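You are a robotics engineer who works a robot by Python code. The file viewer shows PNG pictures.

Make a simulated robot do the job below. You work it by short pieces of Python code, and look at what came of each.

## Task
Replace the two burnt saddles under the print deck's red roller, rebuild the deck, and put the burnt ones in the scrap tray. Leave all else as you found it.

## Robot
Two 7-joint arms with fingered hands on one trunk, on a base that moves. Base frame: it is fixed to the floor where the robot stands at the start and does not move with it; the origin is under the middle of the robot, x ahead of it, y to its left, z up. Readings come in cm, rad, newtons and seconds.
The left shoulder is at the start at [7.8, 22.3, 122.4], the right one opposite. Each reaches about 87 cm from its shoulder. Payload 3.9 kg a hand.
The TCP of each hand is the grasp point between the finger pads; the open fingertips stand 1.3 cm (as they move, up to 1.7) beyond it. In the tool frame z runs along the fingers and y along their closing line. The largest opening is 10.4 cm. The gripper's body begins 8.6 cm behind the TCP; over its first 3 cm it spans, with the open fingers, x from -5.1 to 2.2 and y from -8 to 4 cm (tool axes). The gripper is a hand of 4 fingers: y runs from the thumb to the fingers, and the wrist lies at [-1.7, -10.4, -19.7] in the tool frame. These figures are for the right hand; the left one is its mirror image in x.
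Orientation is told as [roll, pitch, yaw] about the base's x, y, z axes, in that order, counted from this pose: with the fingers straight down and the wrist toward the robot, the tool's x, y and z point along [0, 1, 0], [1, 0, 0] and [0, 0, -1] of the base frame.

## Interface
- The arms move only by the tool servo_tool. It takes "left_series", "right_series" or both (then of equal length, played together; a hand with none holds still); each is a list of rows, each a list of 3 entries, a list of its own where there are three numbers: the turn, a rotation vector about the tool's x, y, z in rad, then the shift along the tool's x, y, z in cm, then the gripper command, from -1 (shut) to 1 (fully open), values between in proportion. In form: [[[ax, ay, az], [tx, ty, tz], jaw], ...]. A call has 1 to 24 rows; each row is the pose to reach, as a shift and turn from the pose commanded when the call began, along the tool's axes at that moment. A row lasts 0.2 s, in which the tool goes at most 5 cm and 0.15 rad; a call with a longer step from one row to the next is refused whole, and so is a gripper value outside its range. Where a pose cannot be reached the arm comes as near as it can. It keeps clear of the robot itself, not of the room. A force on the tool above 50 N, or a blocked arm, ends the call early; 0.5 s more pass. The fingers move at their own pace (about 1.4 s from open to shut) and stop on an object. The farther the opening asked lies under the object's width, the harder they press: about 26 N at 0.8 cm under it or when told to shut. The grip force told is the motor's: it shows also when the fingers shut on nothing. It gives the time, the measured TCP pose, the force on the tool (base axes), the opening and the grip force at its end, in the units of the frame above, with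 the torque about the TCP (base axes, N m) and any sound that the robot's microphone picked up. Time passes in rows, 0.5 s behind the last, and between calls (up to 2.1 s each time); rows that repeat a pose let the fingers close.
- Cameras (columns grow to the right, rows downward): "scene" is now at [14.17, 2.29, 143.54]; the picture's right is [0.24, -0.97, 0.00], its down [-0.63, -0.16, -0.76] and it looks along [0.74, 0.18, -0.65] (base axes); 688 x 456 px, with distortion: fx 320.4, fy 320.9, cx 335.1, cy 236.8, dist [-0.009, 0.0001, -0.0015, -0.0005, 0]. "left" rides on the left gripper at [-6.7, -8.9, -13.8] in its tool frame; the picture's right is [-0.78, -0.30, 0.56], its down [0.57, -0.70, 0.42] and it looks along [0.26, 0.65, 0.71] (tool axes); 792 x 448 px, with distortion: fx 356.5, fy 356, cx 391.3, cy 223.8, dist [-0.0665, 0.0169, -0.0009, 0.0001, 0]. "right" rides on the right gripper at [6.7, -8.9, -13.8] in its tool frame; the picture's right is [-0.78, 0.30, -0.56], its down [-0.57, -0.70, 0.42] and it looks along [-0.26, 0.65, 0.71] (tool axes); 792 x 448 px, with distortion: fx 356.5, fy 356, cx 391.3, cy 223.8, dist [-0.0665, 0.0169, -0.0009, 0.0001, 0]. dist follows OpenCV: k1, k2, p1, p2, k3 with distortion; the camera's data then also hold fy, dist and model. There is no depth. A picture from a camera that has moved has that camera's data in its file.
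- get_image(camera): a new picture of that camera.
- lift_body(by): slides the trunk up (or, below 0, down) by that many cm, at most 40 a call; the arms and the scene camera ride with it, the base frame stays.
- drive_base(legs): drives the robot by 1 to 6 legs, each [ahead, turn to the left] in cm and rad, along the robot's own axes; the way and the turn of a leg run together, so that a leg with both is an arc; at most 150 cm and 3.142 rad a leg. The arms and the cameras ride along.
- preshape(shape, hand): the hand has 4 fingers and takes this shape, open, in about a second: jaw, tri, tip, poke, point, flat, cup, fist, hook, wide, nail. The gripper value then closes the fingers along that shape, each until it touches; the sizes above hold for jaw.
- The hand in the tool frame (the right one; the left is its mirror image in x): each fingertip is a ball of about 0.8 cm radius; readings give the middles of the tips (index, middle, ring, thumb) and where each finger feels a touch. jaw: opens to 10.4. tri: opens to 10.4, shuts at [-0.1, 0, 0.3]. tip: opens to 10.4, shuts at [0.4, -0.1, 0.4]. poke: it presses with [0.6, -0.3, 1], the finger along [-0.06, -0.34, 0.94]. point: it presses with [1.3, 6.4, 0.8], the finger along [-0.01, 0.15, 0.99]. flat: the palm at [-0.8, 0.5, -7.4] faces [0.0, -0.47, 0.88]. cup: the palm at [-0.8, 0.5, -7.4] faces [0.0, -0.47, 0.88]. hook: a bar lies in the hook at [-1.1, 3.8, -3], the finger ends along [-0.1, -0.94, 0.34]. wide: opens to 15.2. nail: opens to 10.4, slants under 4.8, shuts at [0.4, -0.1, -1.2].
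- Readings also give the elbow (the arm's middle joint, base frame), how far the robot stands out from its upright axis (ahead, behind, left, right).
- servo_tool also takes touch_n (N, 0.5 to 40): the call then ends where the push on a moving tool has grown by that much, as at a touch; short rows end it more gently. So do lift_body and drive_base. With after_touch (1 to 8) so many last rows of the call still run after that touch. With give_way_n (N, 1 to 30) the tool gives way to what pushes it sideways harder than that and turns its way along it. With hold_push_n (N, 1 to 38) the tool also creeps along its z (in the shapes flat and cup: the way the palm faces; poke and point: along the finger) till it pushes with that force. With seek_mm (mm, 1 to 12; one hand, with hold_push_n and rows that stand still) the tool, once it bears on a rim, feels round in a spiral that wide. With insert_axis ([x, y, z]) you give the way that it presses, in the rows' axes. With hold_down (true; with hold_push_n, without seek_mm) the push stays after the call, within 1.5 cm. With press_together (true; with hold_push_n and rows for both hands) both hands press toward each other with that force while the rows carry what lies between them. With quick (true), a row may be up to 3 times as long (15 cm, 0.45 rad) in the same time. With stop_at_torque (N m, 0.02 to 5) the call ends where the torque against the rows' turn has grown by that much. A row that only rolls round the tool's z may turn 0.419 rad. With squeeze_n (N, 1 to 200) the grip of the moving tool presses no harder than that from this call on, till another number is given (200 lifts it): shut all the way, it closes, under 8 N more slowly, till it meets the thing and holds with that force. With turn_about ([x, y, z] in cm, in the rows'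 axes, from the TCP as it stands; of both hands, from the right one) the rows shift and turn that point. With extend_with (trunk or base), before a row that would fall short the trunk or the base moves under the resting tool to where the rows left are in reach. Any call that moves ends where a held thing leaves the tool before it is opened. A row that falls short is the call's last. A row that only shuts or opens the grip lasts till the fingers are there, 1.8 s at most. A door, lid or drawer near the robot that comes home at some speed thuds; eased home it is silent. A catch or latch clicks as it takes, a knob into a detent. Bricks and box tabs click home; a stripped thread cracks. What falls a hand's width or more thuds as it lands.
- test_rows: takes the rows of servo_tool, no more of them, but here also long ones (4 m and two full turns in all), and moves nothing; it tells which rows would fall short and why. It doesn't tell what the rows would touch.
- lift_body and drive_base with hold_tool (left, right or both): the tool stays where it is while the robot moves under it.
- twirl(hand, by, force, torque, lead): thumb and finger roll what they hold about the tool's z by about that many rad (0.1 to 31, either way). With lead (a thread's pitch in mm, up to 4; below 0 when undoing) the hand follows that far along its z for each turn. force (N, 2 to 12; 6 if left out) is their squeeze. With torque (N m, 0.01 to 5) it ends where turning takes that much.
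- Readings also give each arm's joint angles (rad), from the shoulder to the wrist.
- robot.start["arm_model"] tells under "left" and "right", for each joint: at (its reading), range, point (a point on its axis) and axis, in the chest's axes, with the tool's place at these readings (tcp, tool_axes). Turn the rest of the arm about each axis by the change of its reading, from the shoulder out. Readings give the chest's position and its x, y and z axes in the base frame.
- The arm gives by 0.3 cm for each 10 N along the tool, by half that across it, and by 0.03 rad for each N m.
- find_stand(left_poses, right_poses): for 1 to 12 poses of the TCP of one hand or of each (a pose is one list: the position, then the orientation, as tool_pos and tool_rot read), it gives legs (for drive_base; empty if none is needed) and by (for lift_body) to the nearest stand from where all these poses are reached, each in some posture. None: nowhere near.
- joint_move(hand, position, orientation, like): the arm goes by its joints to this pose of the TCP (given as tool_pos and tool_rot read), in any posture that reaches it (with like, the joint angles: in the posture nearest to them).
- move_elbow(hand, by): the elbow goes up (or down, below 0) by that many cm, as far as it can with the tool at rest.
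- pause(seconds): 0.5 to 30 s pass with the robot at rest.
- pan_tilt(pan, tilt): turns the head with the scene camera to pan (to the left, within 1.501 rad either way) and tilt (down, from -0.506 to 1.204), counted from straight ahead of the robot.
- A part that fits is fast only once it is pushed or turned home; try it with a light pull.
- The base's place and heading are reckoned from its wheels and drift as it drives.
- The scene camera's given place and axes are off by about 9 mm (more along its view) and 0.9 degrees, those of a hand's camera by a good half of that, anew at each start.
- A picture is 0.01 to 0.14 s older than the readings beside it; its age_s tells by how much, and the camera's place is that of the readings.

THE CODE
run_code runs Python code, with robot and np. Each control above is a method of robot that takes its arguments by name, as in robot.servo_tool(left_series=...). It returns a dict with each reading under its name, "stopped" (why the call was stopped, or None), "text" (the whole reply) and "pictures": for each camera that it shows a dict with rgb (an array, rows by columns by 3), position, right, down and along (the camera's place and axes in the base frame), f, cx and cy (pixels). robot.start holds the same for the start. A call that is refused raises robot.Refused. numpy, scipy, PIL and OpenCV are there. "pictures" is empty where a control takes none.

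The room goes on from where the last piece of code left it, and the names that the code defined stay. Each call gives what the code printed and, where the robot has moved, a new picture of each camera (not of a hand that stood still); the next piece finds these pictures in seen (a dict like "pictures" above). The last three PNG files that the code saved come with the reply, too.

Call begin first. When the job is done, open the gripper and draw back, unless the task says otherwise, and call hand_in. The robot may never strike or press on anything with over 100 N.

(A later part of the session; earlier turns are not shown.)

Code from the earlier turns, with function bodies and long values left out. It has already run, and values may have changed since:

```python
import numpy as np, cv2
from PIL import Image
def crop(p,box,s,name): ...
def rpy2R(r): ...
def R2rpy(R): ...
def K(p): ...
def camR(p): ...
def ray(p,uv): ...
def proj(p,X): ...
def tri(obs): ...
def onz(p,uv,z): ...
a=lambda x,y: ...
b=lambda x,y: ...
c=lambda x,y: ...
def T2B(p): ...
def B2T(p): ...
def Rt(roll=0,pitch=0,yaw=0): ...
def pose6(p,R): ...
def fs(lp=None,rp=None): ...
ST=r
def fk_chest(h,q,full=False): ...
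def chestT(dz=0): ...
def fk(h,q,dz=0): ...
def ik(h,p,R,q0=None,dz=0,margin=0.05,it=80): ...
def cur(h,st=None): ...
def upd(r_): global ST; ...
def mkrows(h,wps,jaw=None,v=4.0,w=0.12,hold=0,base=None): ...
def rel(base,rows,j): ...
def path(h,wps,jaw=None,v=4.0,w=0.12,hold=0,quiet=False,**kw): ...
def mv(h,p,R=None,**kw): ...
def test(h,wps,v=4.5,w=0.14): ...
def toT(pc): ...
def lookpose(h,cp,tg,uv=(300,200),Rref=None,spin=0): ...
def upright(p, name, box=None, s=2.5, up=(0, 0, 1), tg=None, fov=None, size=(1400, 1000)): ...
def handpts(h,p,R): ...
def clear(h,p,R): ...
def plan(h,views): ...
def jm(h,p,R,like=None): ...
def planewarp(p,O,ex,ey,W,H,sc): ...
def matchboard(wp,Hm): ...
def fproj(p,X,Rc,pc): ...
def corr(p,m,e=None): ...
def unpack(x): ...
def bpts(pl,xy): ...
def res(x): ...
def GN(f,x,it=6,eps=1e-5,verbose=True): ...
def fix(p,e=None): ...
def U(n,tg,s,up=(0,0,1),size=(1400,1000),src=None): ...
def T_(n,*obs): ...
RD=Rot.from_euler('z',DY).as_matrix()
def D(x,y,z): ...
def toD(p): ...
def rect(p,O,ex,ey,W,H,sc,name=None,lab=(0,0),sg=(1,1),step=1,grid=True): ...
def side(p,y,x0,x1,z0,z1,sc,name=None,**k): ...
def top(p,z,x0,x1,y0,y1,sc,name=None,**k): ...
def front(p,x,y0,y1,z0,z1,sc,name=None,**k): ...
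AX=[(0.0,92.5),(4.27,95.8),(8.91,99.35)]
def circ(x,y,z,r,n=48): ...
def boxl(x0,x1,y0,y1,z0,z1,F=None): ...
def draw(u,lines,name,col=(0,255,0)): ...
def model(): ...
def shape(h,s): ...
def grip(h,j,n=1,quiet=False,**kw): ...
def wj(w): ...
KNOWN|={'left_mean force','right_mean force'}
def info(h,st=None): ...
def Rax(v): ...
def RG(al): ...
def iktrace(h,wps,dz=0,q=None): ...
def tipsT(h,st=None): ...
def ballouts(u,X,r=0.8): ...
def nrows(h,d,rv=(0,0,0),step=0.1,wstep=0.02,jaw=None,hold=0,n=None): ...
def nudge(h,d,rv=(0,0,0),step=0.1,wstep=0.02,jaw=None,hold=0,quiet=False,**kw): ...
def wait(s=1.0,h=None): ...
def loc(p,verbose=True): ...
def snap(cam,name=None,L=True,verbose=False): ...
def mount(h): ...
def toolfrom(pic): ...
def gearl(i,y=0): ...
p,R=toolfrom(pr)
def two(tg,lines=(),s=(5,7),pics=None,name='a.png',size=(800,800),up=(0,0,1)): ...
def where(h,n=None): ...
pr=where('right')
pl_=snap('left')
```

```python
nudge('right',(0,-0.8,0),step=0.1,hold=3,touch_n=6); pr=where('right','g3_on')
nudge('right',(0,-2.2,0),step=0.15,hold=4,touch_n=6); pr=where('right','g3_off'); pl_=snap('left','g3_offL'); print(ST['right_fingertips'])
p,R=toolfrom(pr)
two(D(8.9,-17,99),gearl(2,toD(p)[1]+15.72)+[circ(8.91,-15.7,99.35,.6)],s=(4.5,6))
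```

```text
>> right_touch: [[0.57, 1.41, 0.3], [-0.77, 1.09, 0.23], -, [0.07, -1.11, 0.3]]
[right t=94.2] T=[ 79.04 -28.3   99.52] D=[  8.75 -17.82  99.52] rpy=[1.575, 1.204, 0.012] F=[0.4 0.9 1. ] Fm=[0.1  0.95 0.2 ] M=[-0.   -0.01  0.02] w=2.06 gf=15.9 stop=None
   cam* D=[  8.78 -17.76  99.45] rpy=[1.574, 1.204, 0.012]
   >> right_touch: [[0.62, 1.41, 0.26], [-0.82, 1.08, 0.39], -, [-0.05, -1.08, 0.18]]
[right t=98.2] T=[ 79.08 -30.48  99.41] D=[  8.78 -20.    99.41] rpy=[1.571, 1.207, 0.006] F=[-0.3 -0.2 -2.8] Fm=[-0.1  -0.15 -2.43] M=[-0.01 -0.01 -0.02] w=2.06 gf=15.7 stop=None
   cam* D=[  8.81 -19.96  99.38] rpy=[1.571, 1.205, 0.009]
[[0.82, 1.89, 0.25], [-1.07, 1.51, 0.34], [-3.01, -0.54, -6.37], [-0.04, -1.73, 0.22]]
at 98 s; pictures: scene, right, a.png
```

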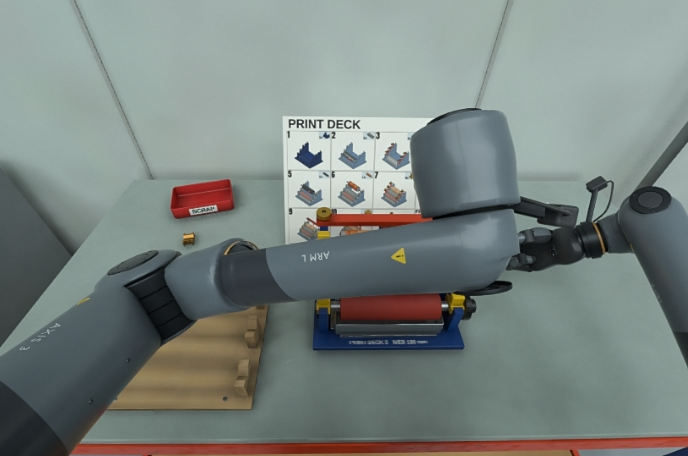

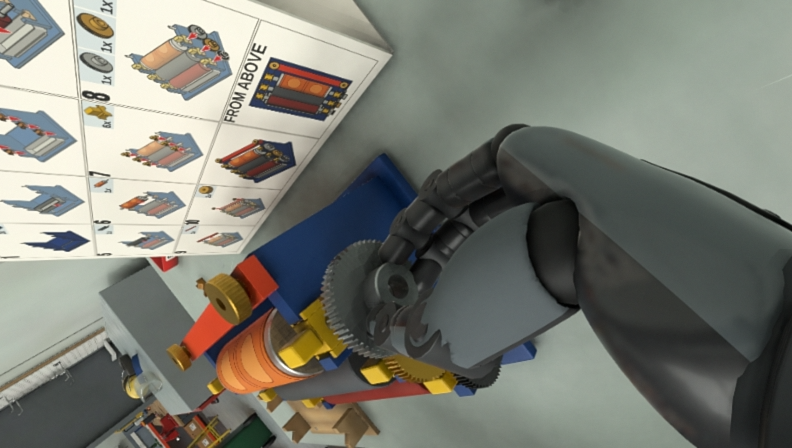

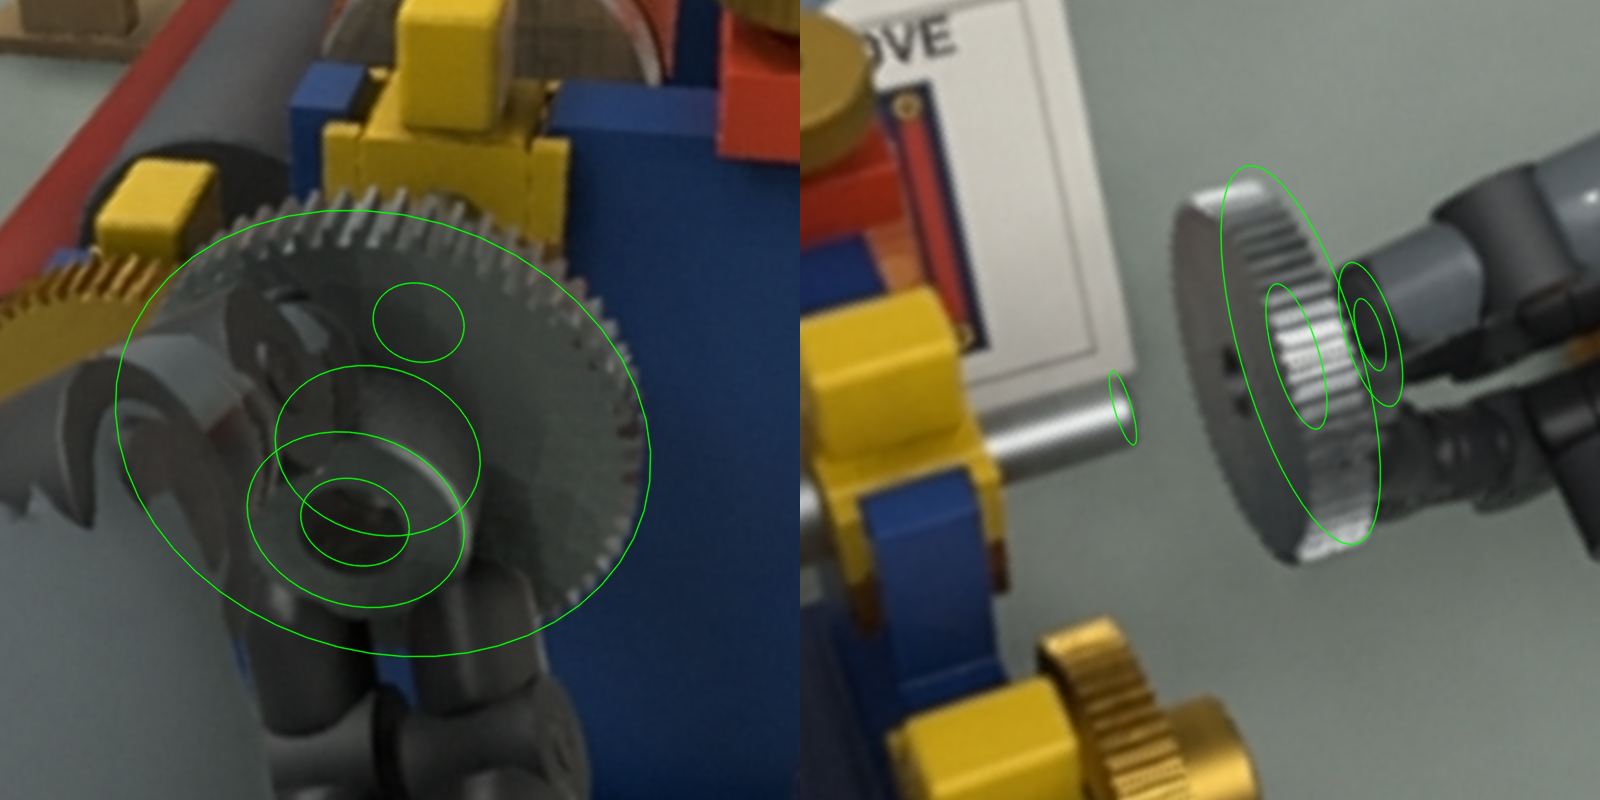

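```python
KNOWN|={'right_touch','left_touch'}
RGT=Rt(0,0,-1.2)
GPOS={2:(76,-49),1:(68,-49),0:(60,-49)}
def gear_down(i):
    x,y=GPOS[i]; p0=cur('right')[0]
    path('right',[(p0+[0,-4,3],None),((x,y+3,100),RGT),((x,y,92),None),((x,y,89.6),None)],v=2.5,w=0.1,hold=2)
    nudge('right',(0,0,-1.4),step=0.08,touch_n=3); wait(0.6,'right')
gear_down(2); print(B2T(ST['right_elbow']),ST.get('right_touch'))
```

```text
[right t=104.6] T=[ 76.  -49.1  89.5] D=[  5.54 -38.58  89.5 ] rpy=[-0.003, 0.0, -1.205] F=[ 0.   0.  -2.2] Fm=[-0.14  0.26 -2.22] M=[ 0.04 -0.02 -0.05] w=1.81 gf=16.0 stop=None
[right t=108.4] T=[ 76.   -49.23  88.42] D=[  5.55 -38.72  88.42] rpy=[-0.003, -0.001, -1.205] F=[-0.3 -0.6  0.1] M=[-0.    0.03  0.01] w=1.84 gf=16.2 stop=None
[right t=109.0] T=[ 76.02 -49.18  88.41] D=[  5.56 -38.67  88.41] rpy=[-0.003, 0.0, -1.205] F=[ 0.8 -1.2 -0.1] Fm=[-0.12 -0.76  0.62] M=[ 0.   -0.02  0.01] w=1.85 gf=16.3 stop=None
[ 36.97 -48.71 112.08] [[0.64, 1.36, 0.27], [-0.86, 1.2, 0.52], None, [0.07, -1.13, 0.36]]
at 109 s; pictures: scene, right
```

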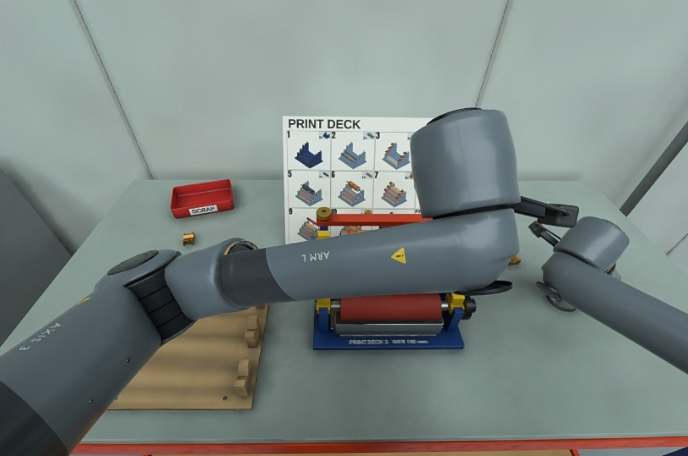

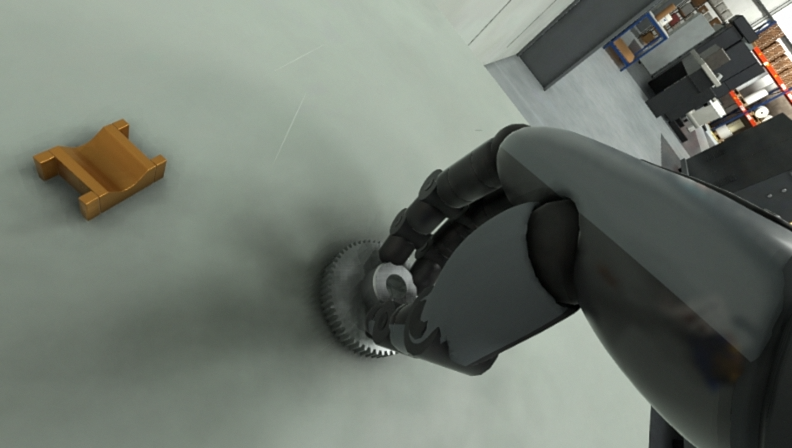

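```python
GREC={}
def gear_release(i):
    GREC[i]=cur('right'); snap('right',f'g{i}_down',L=False)
    grip('right',wj(3.6),n=2,quiet=True); nudge('right',(0,0,5),step=0.8); snap('right',f'g{i}_lies',L=False)
def gear_approach(i):
    x,z=AX[i]; p0=cur('right')[0]
    path('right',[(np.r_[p0[:2],100],None),(D(x,-25,z+4),RG(1.2)),(D(x,-19,z),None)],v=3.5,w=0.12,hold=2)
    print('elbow',B2T(ST['right_elbow']))
    pic=where('right'); p,R=toolfrom(pic); e=np.array([x-0.1,-16.5,z+0.08])-(0.7*toD(p)+0.3*toD(cur('right')[0]))
    nudge('right',e,step=0.6,touch_n=5,hold=2); return where('right')
gear_release(2)
pr=gear_approach(1); pl_=snap('left')
two(D(4.3,-16,95.8),lambda u:gearl(1)+ballouts(u,tipsT('right')),s=(4.5,6))
```

```text
[right t=112.6] T=[ 75.92 -49.13  93.23] D=[  5.46 -38.62  93.23] rpy=[-0.002, -0.002, -1.205] F=[ 0.4  0.3 -1.4] M=[-0.01  0.04  0.04] w=3.67 gf=0.0 stop=None
[right t=116.9] T=[ 74.61 -29.66  95.63] D=[  4.32 -19.14  95.63] rpy=[1.55, 1.197, -0.015] F=[ 0.4  0.1 -0.1] Fm=[-0.04  0.34  0.03] M=[0.02 0.02 0.02] w=3.67 gf=0.0 stop=None
elbow [ 34.57 -44.8  103.63]
   cam* D=[  4.32 -19.07  95.65] rpy=[1.55, 1.198, -0.014]
[right t=118.6] T=[ 74.5  -27.02  96.01] D=[  4.23 -16.5   96.01] rpy=[1.573, 1.199, 0.006] F=[ 0.2 -0.6 -0.3] Fm=[-0.05 -0.14 -0.16] M=[ 0.06 -0.04  0.  ] w=3.67 gf=0.0 stop=None
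   cam* D=[  4.27 -16.45  95.97] rpy=[1.57, 1.199, 0.004]
at 119 s; pictures: scene, right, a.png
```

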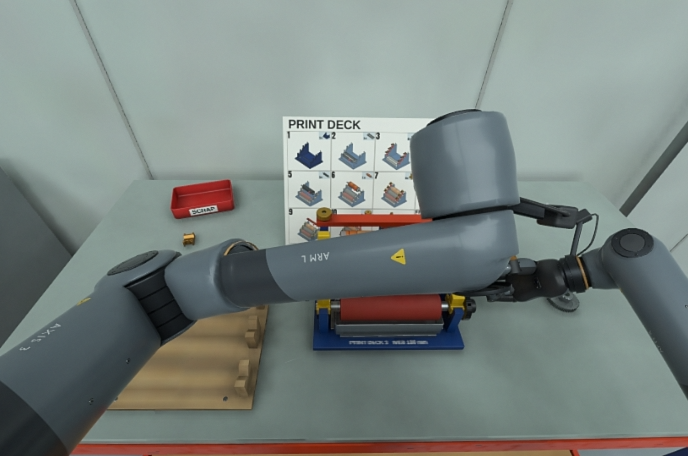

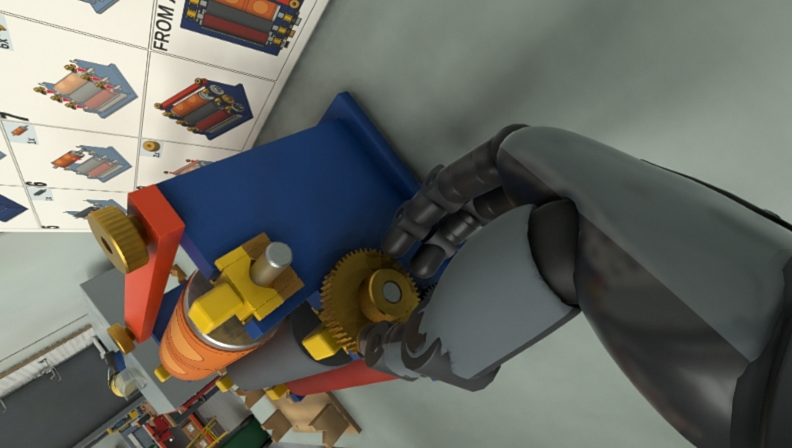

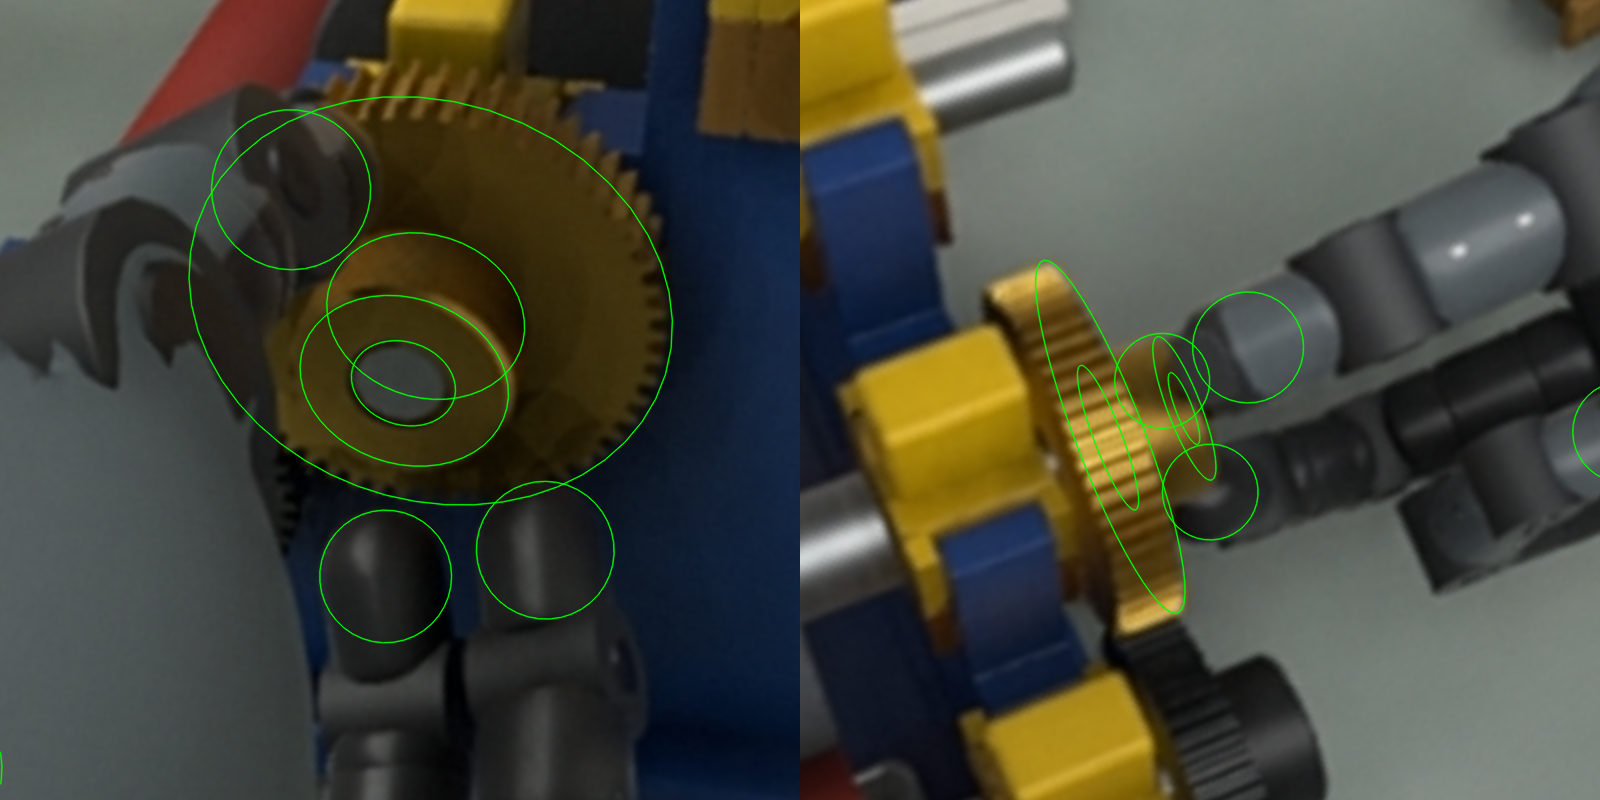

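```python
def Fm(h): return RD.T@B2T(ST[h+'_mean force'])
def gear_pull(i):
    y=toD(toolfrom(snap('right'))[0])[1]
    nudge('right',(-0.08,-15.72-y,-0.03),step=0.1,touch_n=2.5,hold=2)
    grip('right',-1,n=4,squeeze_n=16); f=Fm('right')
    nudge('right',(f[0]*0.04,0,f[2]*0.04),hold=4); where('right')
    for k in range(8):
        r_=nudge('right',(0,-0.3,0),step=0.08,hold=3,touch_n=12); f=Fm('right')
        if k>=1 and f[1]<2.5: break
        if f[1]>16: print('too hard'); return
    nudge('right',(0,-3.0,0),step=0.15,hold=4,touch_n=6)
    return where('right',f'g{i}_off')
pr=gear_pull(1); pl_=snap('left',f'g1_offL'); print(ST['right_fingertips'])
two(D(4.3,-17,95.8),gearl(1,toD(toolfrom(pr)[0])[1]+15.72),s=(4.5,6))
```

```text
[right t=120.7] T=[ 74.4  -26.31  95.88] D=[  4.13 -15.79  95.88] rpy=[1.573, 1.199, 0.006] F=[ 0.1 -0.9 -0.2] Fm=[ 0.12 -0.47 -0.14] M=[-0.02 -0.04 -0.02] w=3.65 gf=0.1 stop=None
[right t=122.4] T=[ 74.44 -26.21  95.75] D=[  4.18 -15.69  95.75] rpy=[1.566, 1.2, -0.001] F=[-0.  -1.2 -0.3] Fm=[ 0.07 -1.64 -0.11] M=[-0.05  0.01 -0.08] w=1.62 gf=13.4 stop=None
   tips [[0.82, 1.81, 0.46], [-1.12, 1.34, 0.37], [-3.03, -0.69, -5.94], [-0.04, -1.79, 0.35]]
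[right t=123.6] T=[ 74.44 -26.2   95.75] D=[  4.17 -15.68  95.75] rpy=[1.567, 1.199, 0.0] F=[-0.1 -1.3 -0.2] Fm=[-0.21 -1.32  0.06] M=[-0.04  0.02 -0.06] w=1.55 gf=15.4 stop=None
   cam* D=[  4.11 -15.78  95.76] rpy=[1.57, 1.199, 0.002]
[right t=125.2] T=[ 74.35 -26.33  95.96] D=[  4.08 -15.81  95.96] rpy=[1.567, 1.199, 0.006] F=[-1.4  3.6 -0.7] Fm=[-0.99  3.75 -0.25] M=[0.   0.04 0.01] w=1.54 gf=16.3 stop=None
[right t=126.8] T=[ 74.39 -26.44  95.92] D=[  4.13 -15.91  95.92] rpy=[1.565, 1.2, 0.008] F=[-3.4  7.   0.3] Fm=[-2.72  6.68  0.1 ] M=[-0.04  0.05 -0.02] w=1.55 gf=16.5 stop=None
   >> heard: pop, pop
[right t=128.4] T=[ 74.39 -27.2   96.02] D=[  4.12 -16.67  96.02] rpy=[1.565, 1.199, 0.006] F=[-3.   0.8 -0.5] Fm=[-2.43 -0.43 -0.1 ] M=[-0.04  0.01  0.01] w=1.63 gf=15.8 stop=None
[right t=133.4] T=[ 74.37 -30.19  95.97] D=[  4.08 -19.66  95.97] rpy=[1.565, 1.199, 0.006] F=[ 0.   0.7 -1.1] Fm=[-0.17  0.07  0.33] M=[ 0.   -0.02  0.02] w=1.66 gf=16.0 stop=None
   cam* D=[  4.13 -19.67  95.85] rpy=[1.567, 1.2, 0.004]
[[0.82, 1.81, 0.43], [-1.01, 1.24, 0.26], [-3.02, -0.37, -6.59], [0.02, -1.79, 0.25]]
at 133 s; pictures: scene, right, a.png
```

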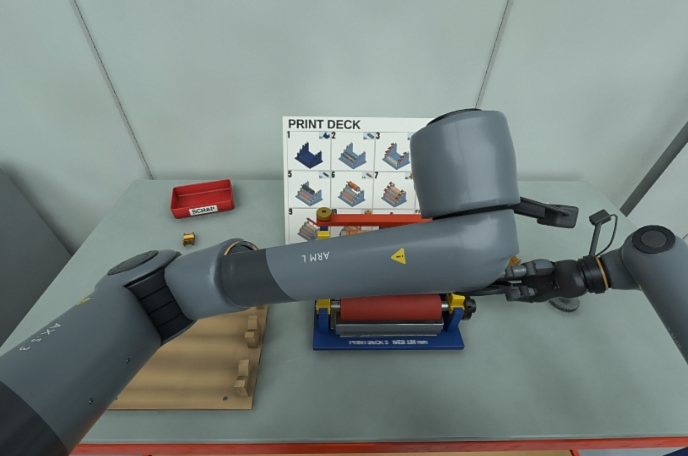

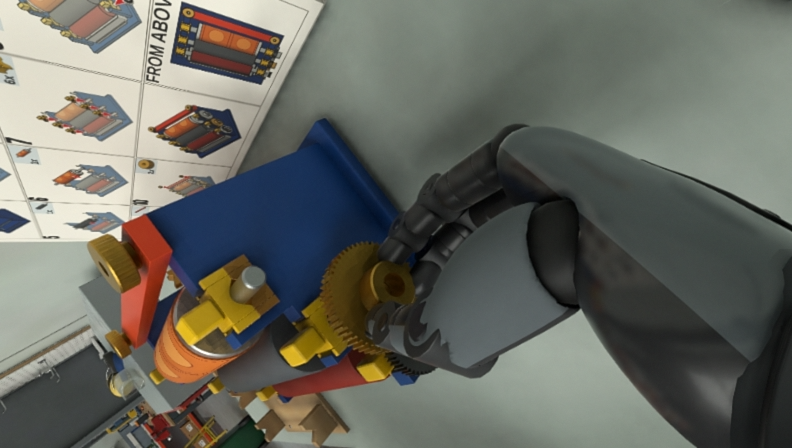

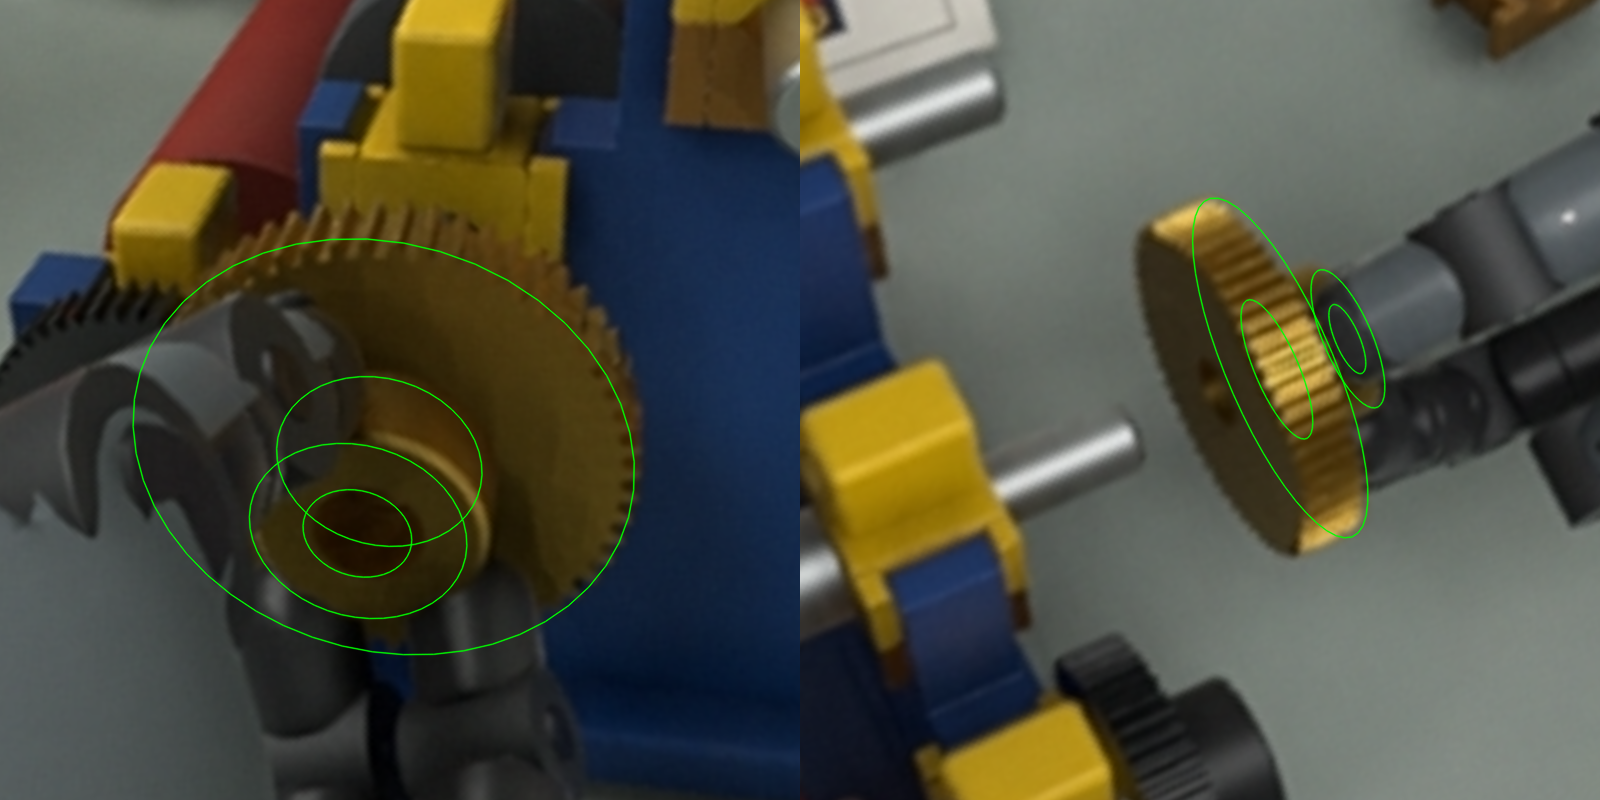

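```python
wait(1.0,'right'); print(ST.get('right_touch'))
gear_down(1)
```

```text
[right t=134.4] T=[ 74.37 -30.19  95.97] D=[  4.08 -19.66  95.97] rpy=[1.565, 1.2, 0.006] F=[ 0.2  0.6 -0.6] Fm=[-0.09 -0.02  0.15] M=[-0.07  0.02  0.01] w=1.62 gf=15.7 stop=None
[[0.74, 1.39, 0.37], [-0.69, 1.02, 0.41], None, [0.16, -1.14, 0.33]]
[right t=140.1] T=[ 68.02 -48.86  89.36] D=[ -2.44 -38.28  89.36] rpy=[0.0, 0.007, -1.2] F=[-0.4 -0.1 -2. ] Fm=[ 0.06  0.47 -2.59] M=[-0.02 -0.01  0.03] w=1.47 gf=16.4 stop=None
   >> stopped in row 18 (right hand): the force on the tool changed by as much as was asked; the commanded pose now lies on the row's line, as far along as the tool got
[right t=144.2] T=[ 68.09 -48.97  88.43] D=[ -2.37 -38.39  88.43] rpy=[0.003, 0.006, -1.2] F=[ 0.6  0.8 -1. ] M=[-0.02 -0.    0.01] w=1.54 gf=16.1 stop=stopped in row 18 (right hand): the force on the tool changed by as much as was asked; the commanded pose now lies on the row's line, as far along as the tool got
[right t=144.8] T=[ 68.1  -48.98  88.43] D=[ -2.36 -38.4   88.43] rpy=[0.003, 0.006, -1.2] F=[-0.3  0.4 -0.4] Fm=[-0.27  0.34 -0.75] M=[-0.03 -0.02  0.02] w=1.54 gf=16.4 stop=None
at 145 s; pictures: scene, right
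```

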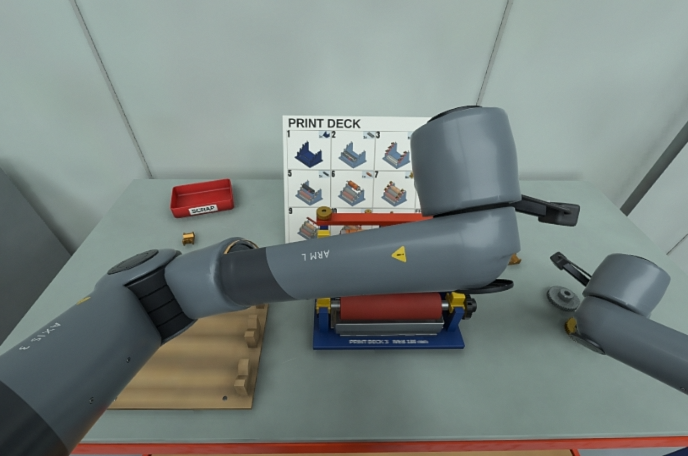

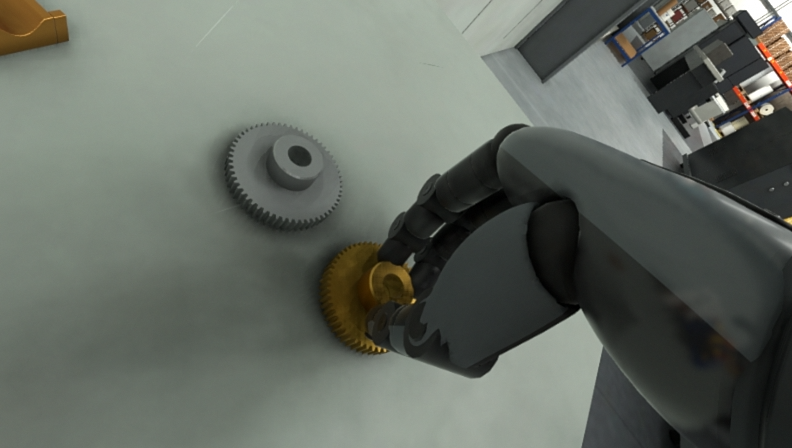

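```python
nudge('right',(0,0,-0.08),hold=2)
gear_release(1)
grip('right',wj(3.2),n=2,quiet=True)
def gear_approach(i):
    x,z=AX[i]; p0=cur('right')[0]
    path('right',[(np.r_[p0[:2],100],None),(D(x,-25,z+6),RG(1.2)),(D(x,-19,z+2.0),None)],v=3.5,w=0.12,hold=2)
    print('elbow',B2T(ST['right_elbow']))
    mv('right',D(x-0.1,-19,z+0.08),RG(1.2),v=0.4,touch_n=4,hold=2)
    pic=where('right'); p,R=toolfrom(pic); e=np.array([x-0.1,-16.5,z+0.08])-(0.7*toD(p)+0.3*toD(cur('right')[0]))
    nudge('right',e,step=0.4,touch_n=4,hold=2); return where('right')
pr=gear_approach(0); pl_=snap('left')
two(D(0,-16,92.5),lambda u:gearl(0)+ballouts(u,tipsT('right')),s=(4.5,5))
```

```text
[right t=145.4] T=[ 68.04 -48.99  88.41] D=[ -2.42 -38.41  88.41] rpy=[0.003, 0.004, -1.2] F=[ 0.8  0.6 -0.4] Fm=[ 0.49  0.34 -0.57] M=[-0.04 -0.02  0.02] w=1.54 gf=15.5 stop=None
[right t=148.9] T=[ 67.91 -48.87  93.32] D=[ -2.55 -38.29  93.32] rpy=[0.003, 0.006, -1.2] F=[ 1.1 -0.2  0.1] M=[-0.    0.02  0.  ] w=3.68 gf=0.0 stop=None
[right t=154.1] T=[ 70.44 -29.5   94.61] D=[  0.15 -18.94  94.61] rpy=[1.558, 1.193, -0.001] F=[ 0.6 -0.9  0.4] Fm=[ 0.08  0.29 -0.07] M=[-0.04 -0.03  0.02] w=3.24 gf=0.0 stop=None
elbow [ 30.33 -45.71 103.47]
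[right t=155.8] T=[ 70.12 -29.58  92.56] D=[ -0.18 -19.02  92.56] rpy=[1.585, 1.201, 0.022] F=[0.3 0.  0.9] Fm=[-0.63 -0.18  0.02] M=[-0.   -0.01 -0.06] w=3.24 gf=0.1 stop=None
   cam* D=[ -0.23 -18.95  92.47] rpy=[1.581, 1.203, 0.017]
[right t=157.8] T=[ 69.97 -27.11  92.58] D=[ -0.3  -16.55  92.58] rpy=[1.585, 1.201, 0.022] F=[-0.3  0.1 -0.1] Fm=[-0.25  0.14  0.42] M=[ 0.   -0.02  0.02] w=3.24 gf=0.1 stop=None
   cam* D=[ -0.1  -16.48  92.52] rpy=[1.584, 1.203, 0.021]
at 158 s; pictures: scene, right, a.png
```

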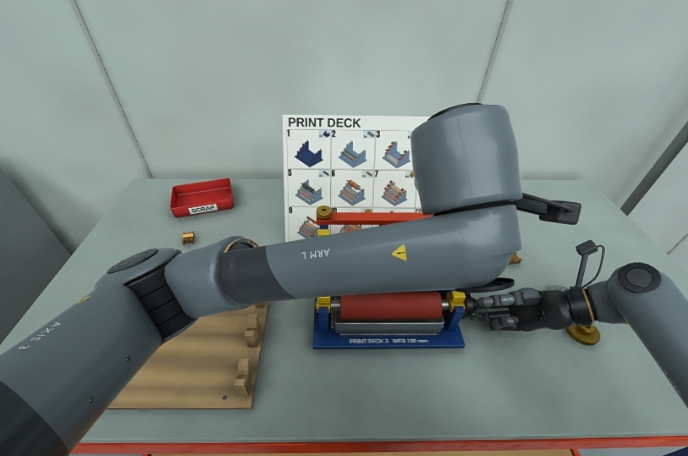

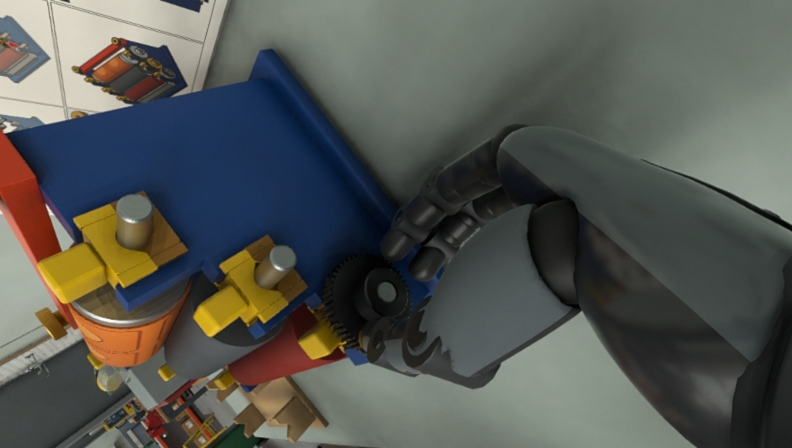

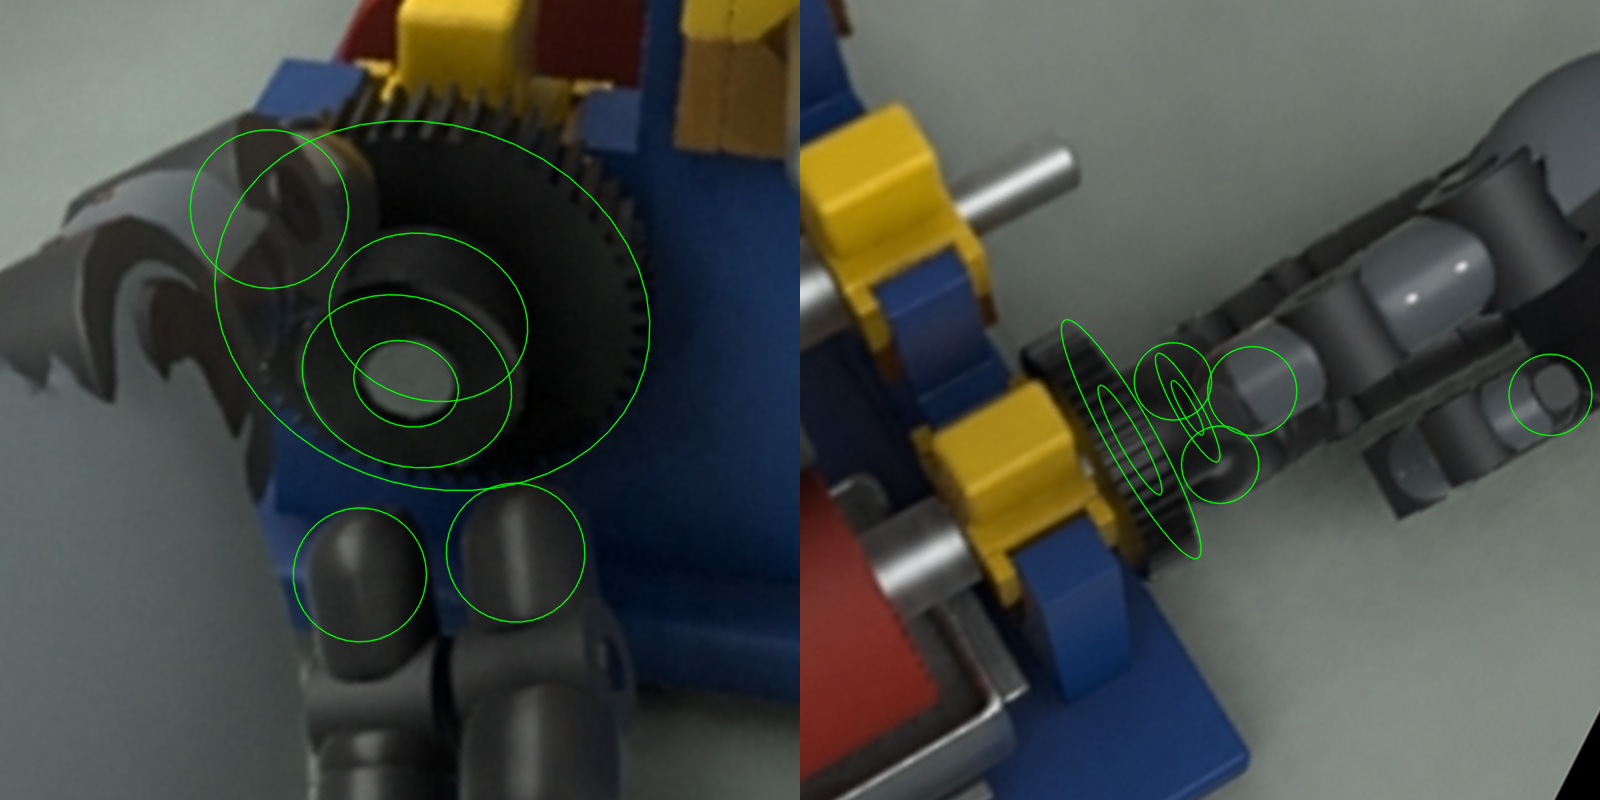

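```python
pr=gear_pull(0); pl_=snap('left',f'g0_offL'); print(ST['right_fingertips'],ST['chest position'])
two(D(0,-17,92.5),gearl(0,toD(toolfrom(pr)[0])[1]+15.72),s=(4.5,5))
```

```text
[right t=160.0] T=[ 69.89 -26.21  92.49] D=[ -0.38 -15.65  92.49] rpy=[1.585, 1.201, 0.022] F=[ 0.1 -1.1  0. ] Fm=[ 0.14 -0.08 -0.04] M=[ 0.01  0.02 -0.01] w=3.24 gf=0.1 stop=None
[right t=162.5] T=[ 69.88 -26.2   92.48] D=[ -0.38 -15.64  92.48] rpy=[1.582, 1.203, 0.022] F=[-1.7  0.2  2.2] Fm=[-0.65 -0.    0.48] M=[ 0.01  0.01 -0.02] w=1.93 gf=15.8 stop=None
   tips [[0.85, 1.77, 0.37], [-1.11, 1.38, 0.28], [-2.96, -0.54, -6.38], [-0.08, -1.82, 0.13]]
[right t=163.6] T=[ 69.85 -26.19  92.5 ] D=[ -0.41 -15.63  92.5 ] rpy=[1.588, 1.202, 0.021] F=[-0.4 -0.6  2.1] Fm=[-1.16  0.12  1.34] M=[ 0.02 -0.03  0.  ] w=1.84 gf=16.0 stop=None
   cam D=[ -0.28 -15.69  92.69] rpy=[1.589, 1.201, 0.026]
[right t=165.2] T=[ 70.02 -26.44  92.63] D=[ -0.24 -15.88  92.63] rpy=[1.586, 1.201, 0.026] F=[-1.9  4.6  0.1] Fm=[-1.24  4.05  0.19] M=[ 0.01  0.01 -0.01] w=1.84 gf=15.8 stop=None
   >> heard: pop
[right t=166.8] T=[ 69.99 -26.38  92.69] D=[ -0.28 -15.82  92.69] rpy=[1.588, 1.202, 0.03] F=[0.2 8.2 2.1] Fm=[-0.21  8.    1.13] M=[ 0.01 -0.01 -0.01] w=1.79 gf=15.8 stop=None
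   >> heard: pop
[right t=168.4] T=[ 70.03 -27.21  92.53] D=[ -0.24 -16.65  92.53] rpy=[1.582, 1.203, 0.022] F=[-0.1  1.   0.7] Fm=[-0.62  0.34  0.96] M=[0. 0. 0.] w=1.79 gf=15.9 stop=None
[right t=173.4] T=[ 69.99 -30.32  92.61] D=[ -0.31 -19.76  92.61] rpy=[1.582, 1.204, 0.02] F=[0.4 0.5 0.3] Fm=[ 0.03 -0.12  0.17] M=[-0.01  0.   -0.01] w=1.8 gf=16.7 stop=None
   cam* D=[ -0.29 -19.74  92.51] rpy=[1.582, 1.204, 0.019]
[[0.85, 1.88, 0.4], [-1.14, 1.31, 0.28], [-2.97, -0.44, -6.36], [0.05, -1.59, 0.26]] [21.22, 6.11, 121.01]
at 173 s; pictures: scene, right, a.png
```

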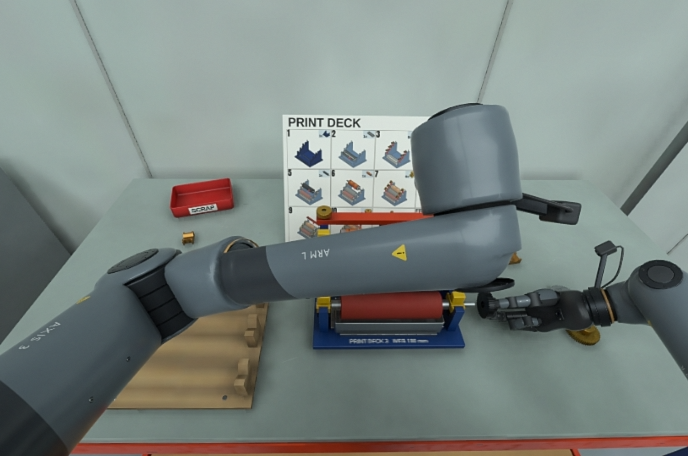

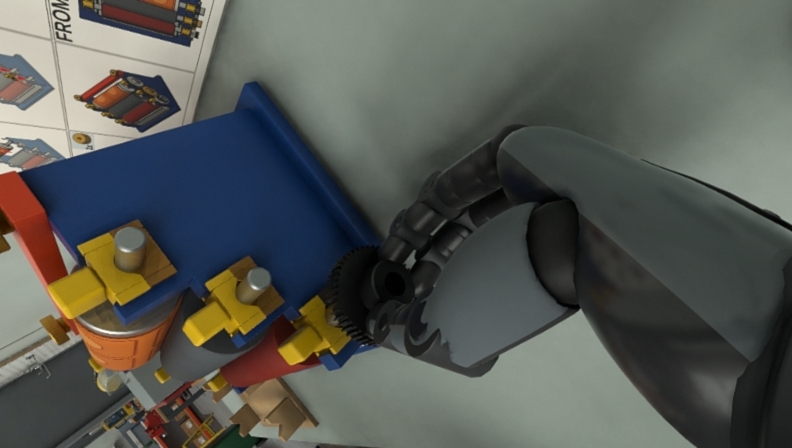

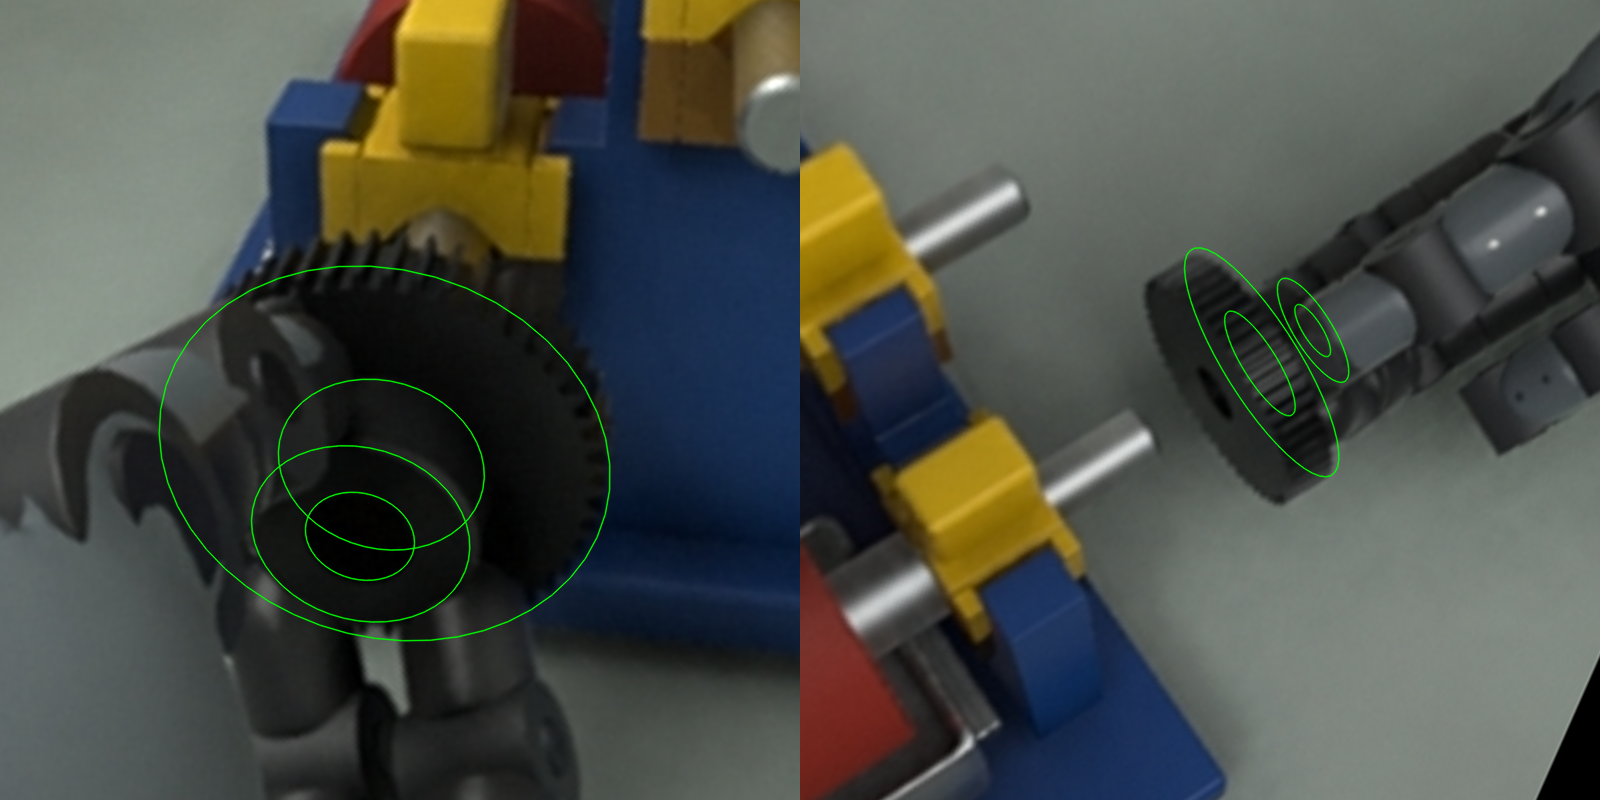

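```python
def gear_down(i):
    x,y=GPOS[i]; p0=cur('right')[0]
    path('right',[(p0+[0,-2.5,4],None),((x,y+3,100),RGT),((x,y,92),None),((x,y,89.6),None)],v=2.5,w=0.1,hold=2)
    nudge('right',(0,0,-1.4),step=0.08,touch_n=3); wait(0.6,'right')
gear_down(0)
```

```text
[right t=179.1] T=[ 59.91 -49.26  89.5 ] D=[-10.55 -38.61  89.5 ] rpy=[0.002, 0.002, -1.194] F=[-0.5 -0.2 -0.2] Fm=[ 0.17 -0.31 -0.71] M=[-0.   -0.01  0.01] w=1.84 gf=15.8 stop=None
[right t=182.9] T=[ 60.06 -49.    88.29] D=[-10.4  -38.35  88.29] rpy=[0.002, 0.0, -1.194] F=[-0.3 -0.4  2. ] M=[-0.05 -0.05  0.01] w=1.84 gf=16.2 stop=None
[right t=183.5] T=[ 60.05 -48.99  88.29] D=[-10.41 -38.35  88.29] rpy=[0.002, 0.0, -1.194] F=[ 0.9 -0.6  1.7] Fm=[ 0.56 -0.4   2.64] M=[-0.04 -0.02  0.  ] w=1.84 gf=16.2 stop=None
at 184 s; pictures: scene, right
```

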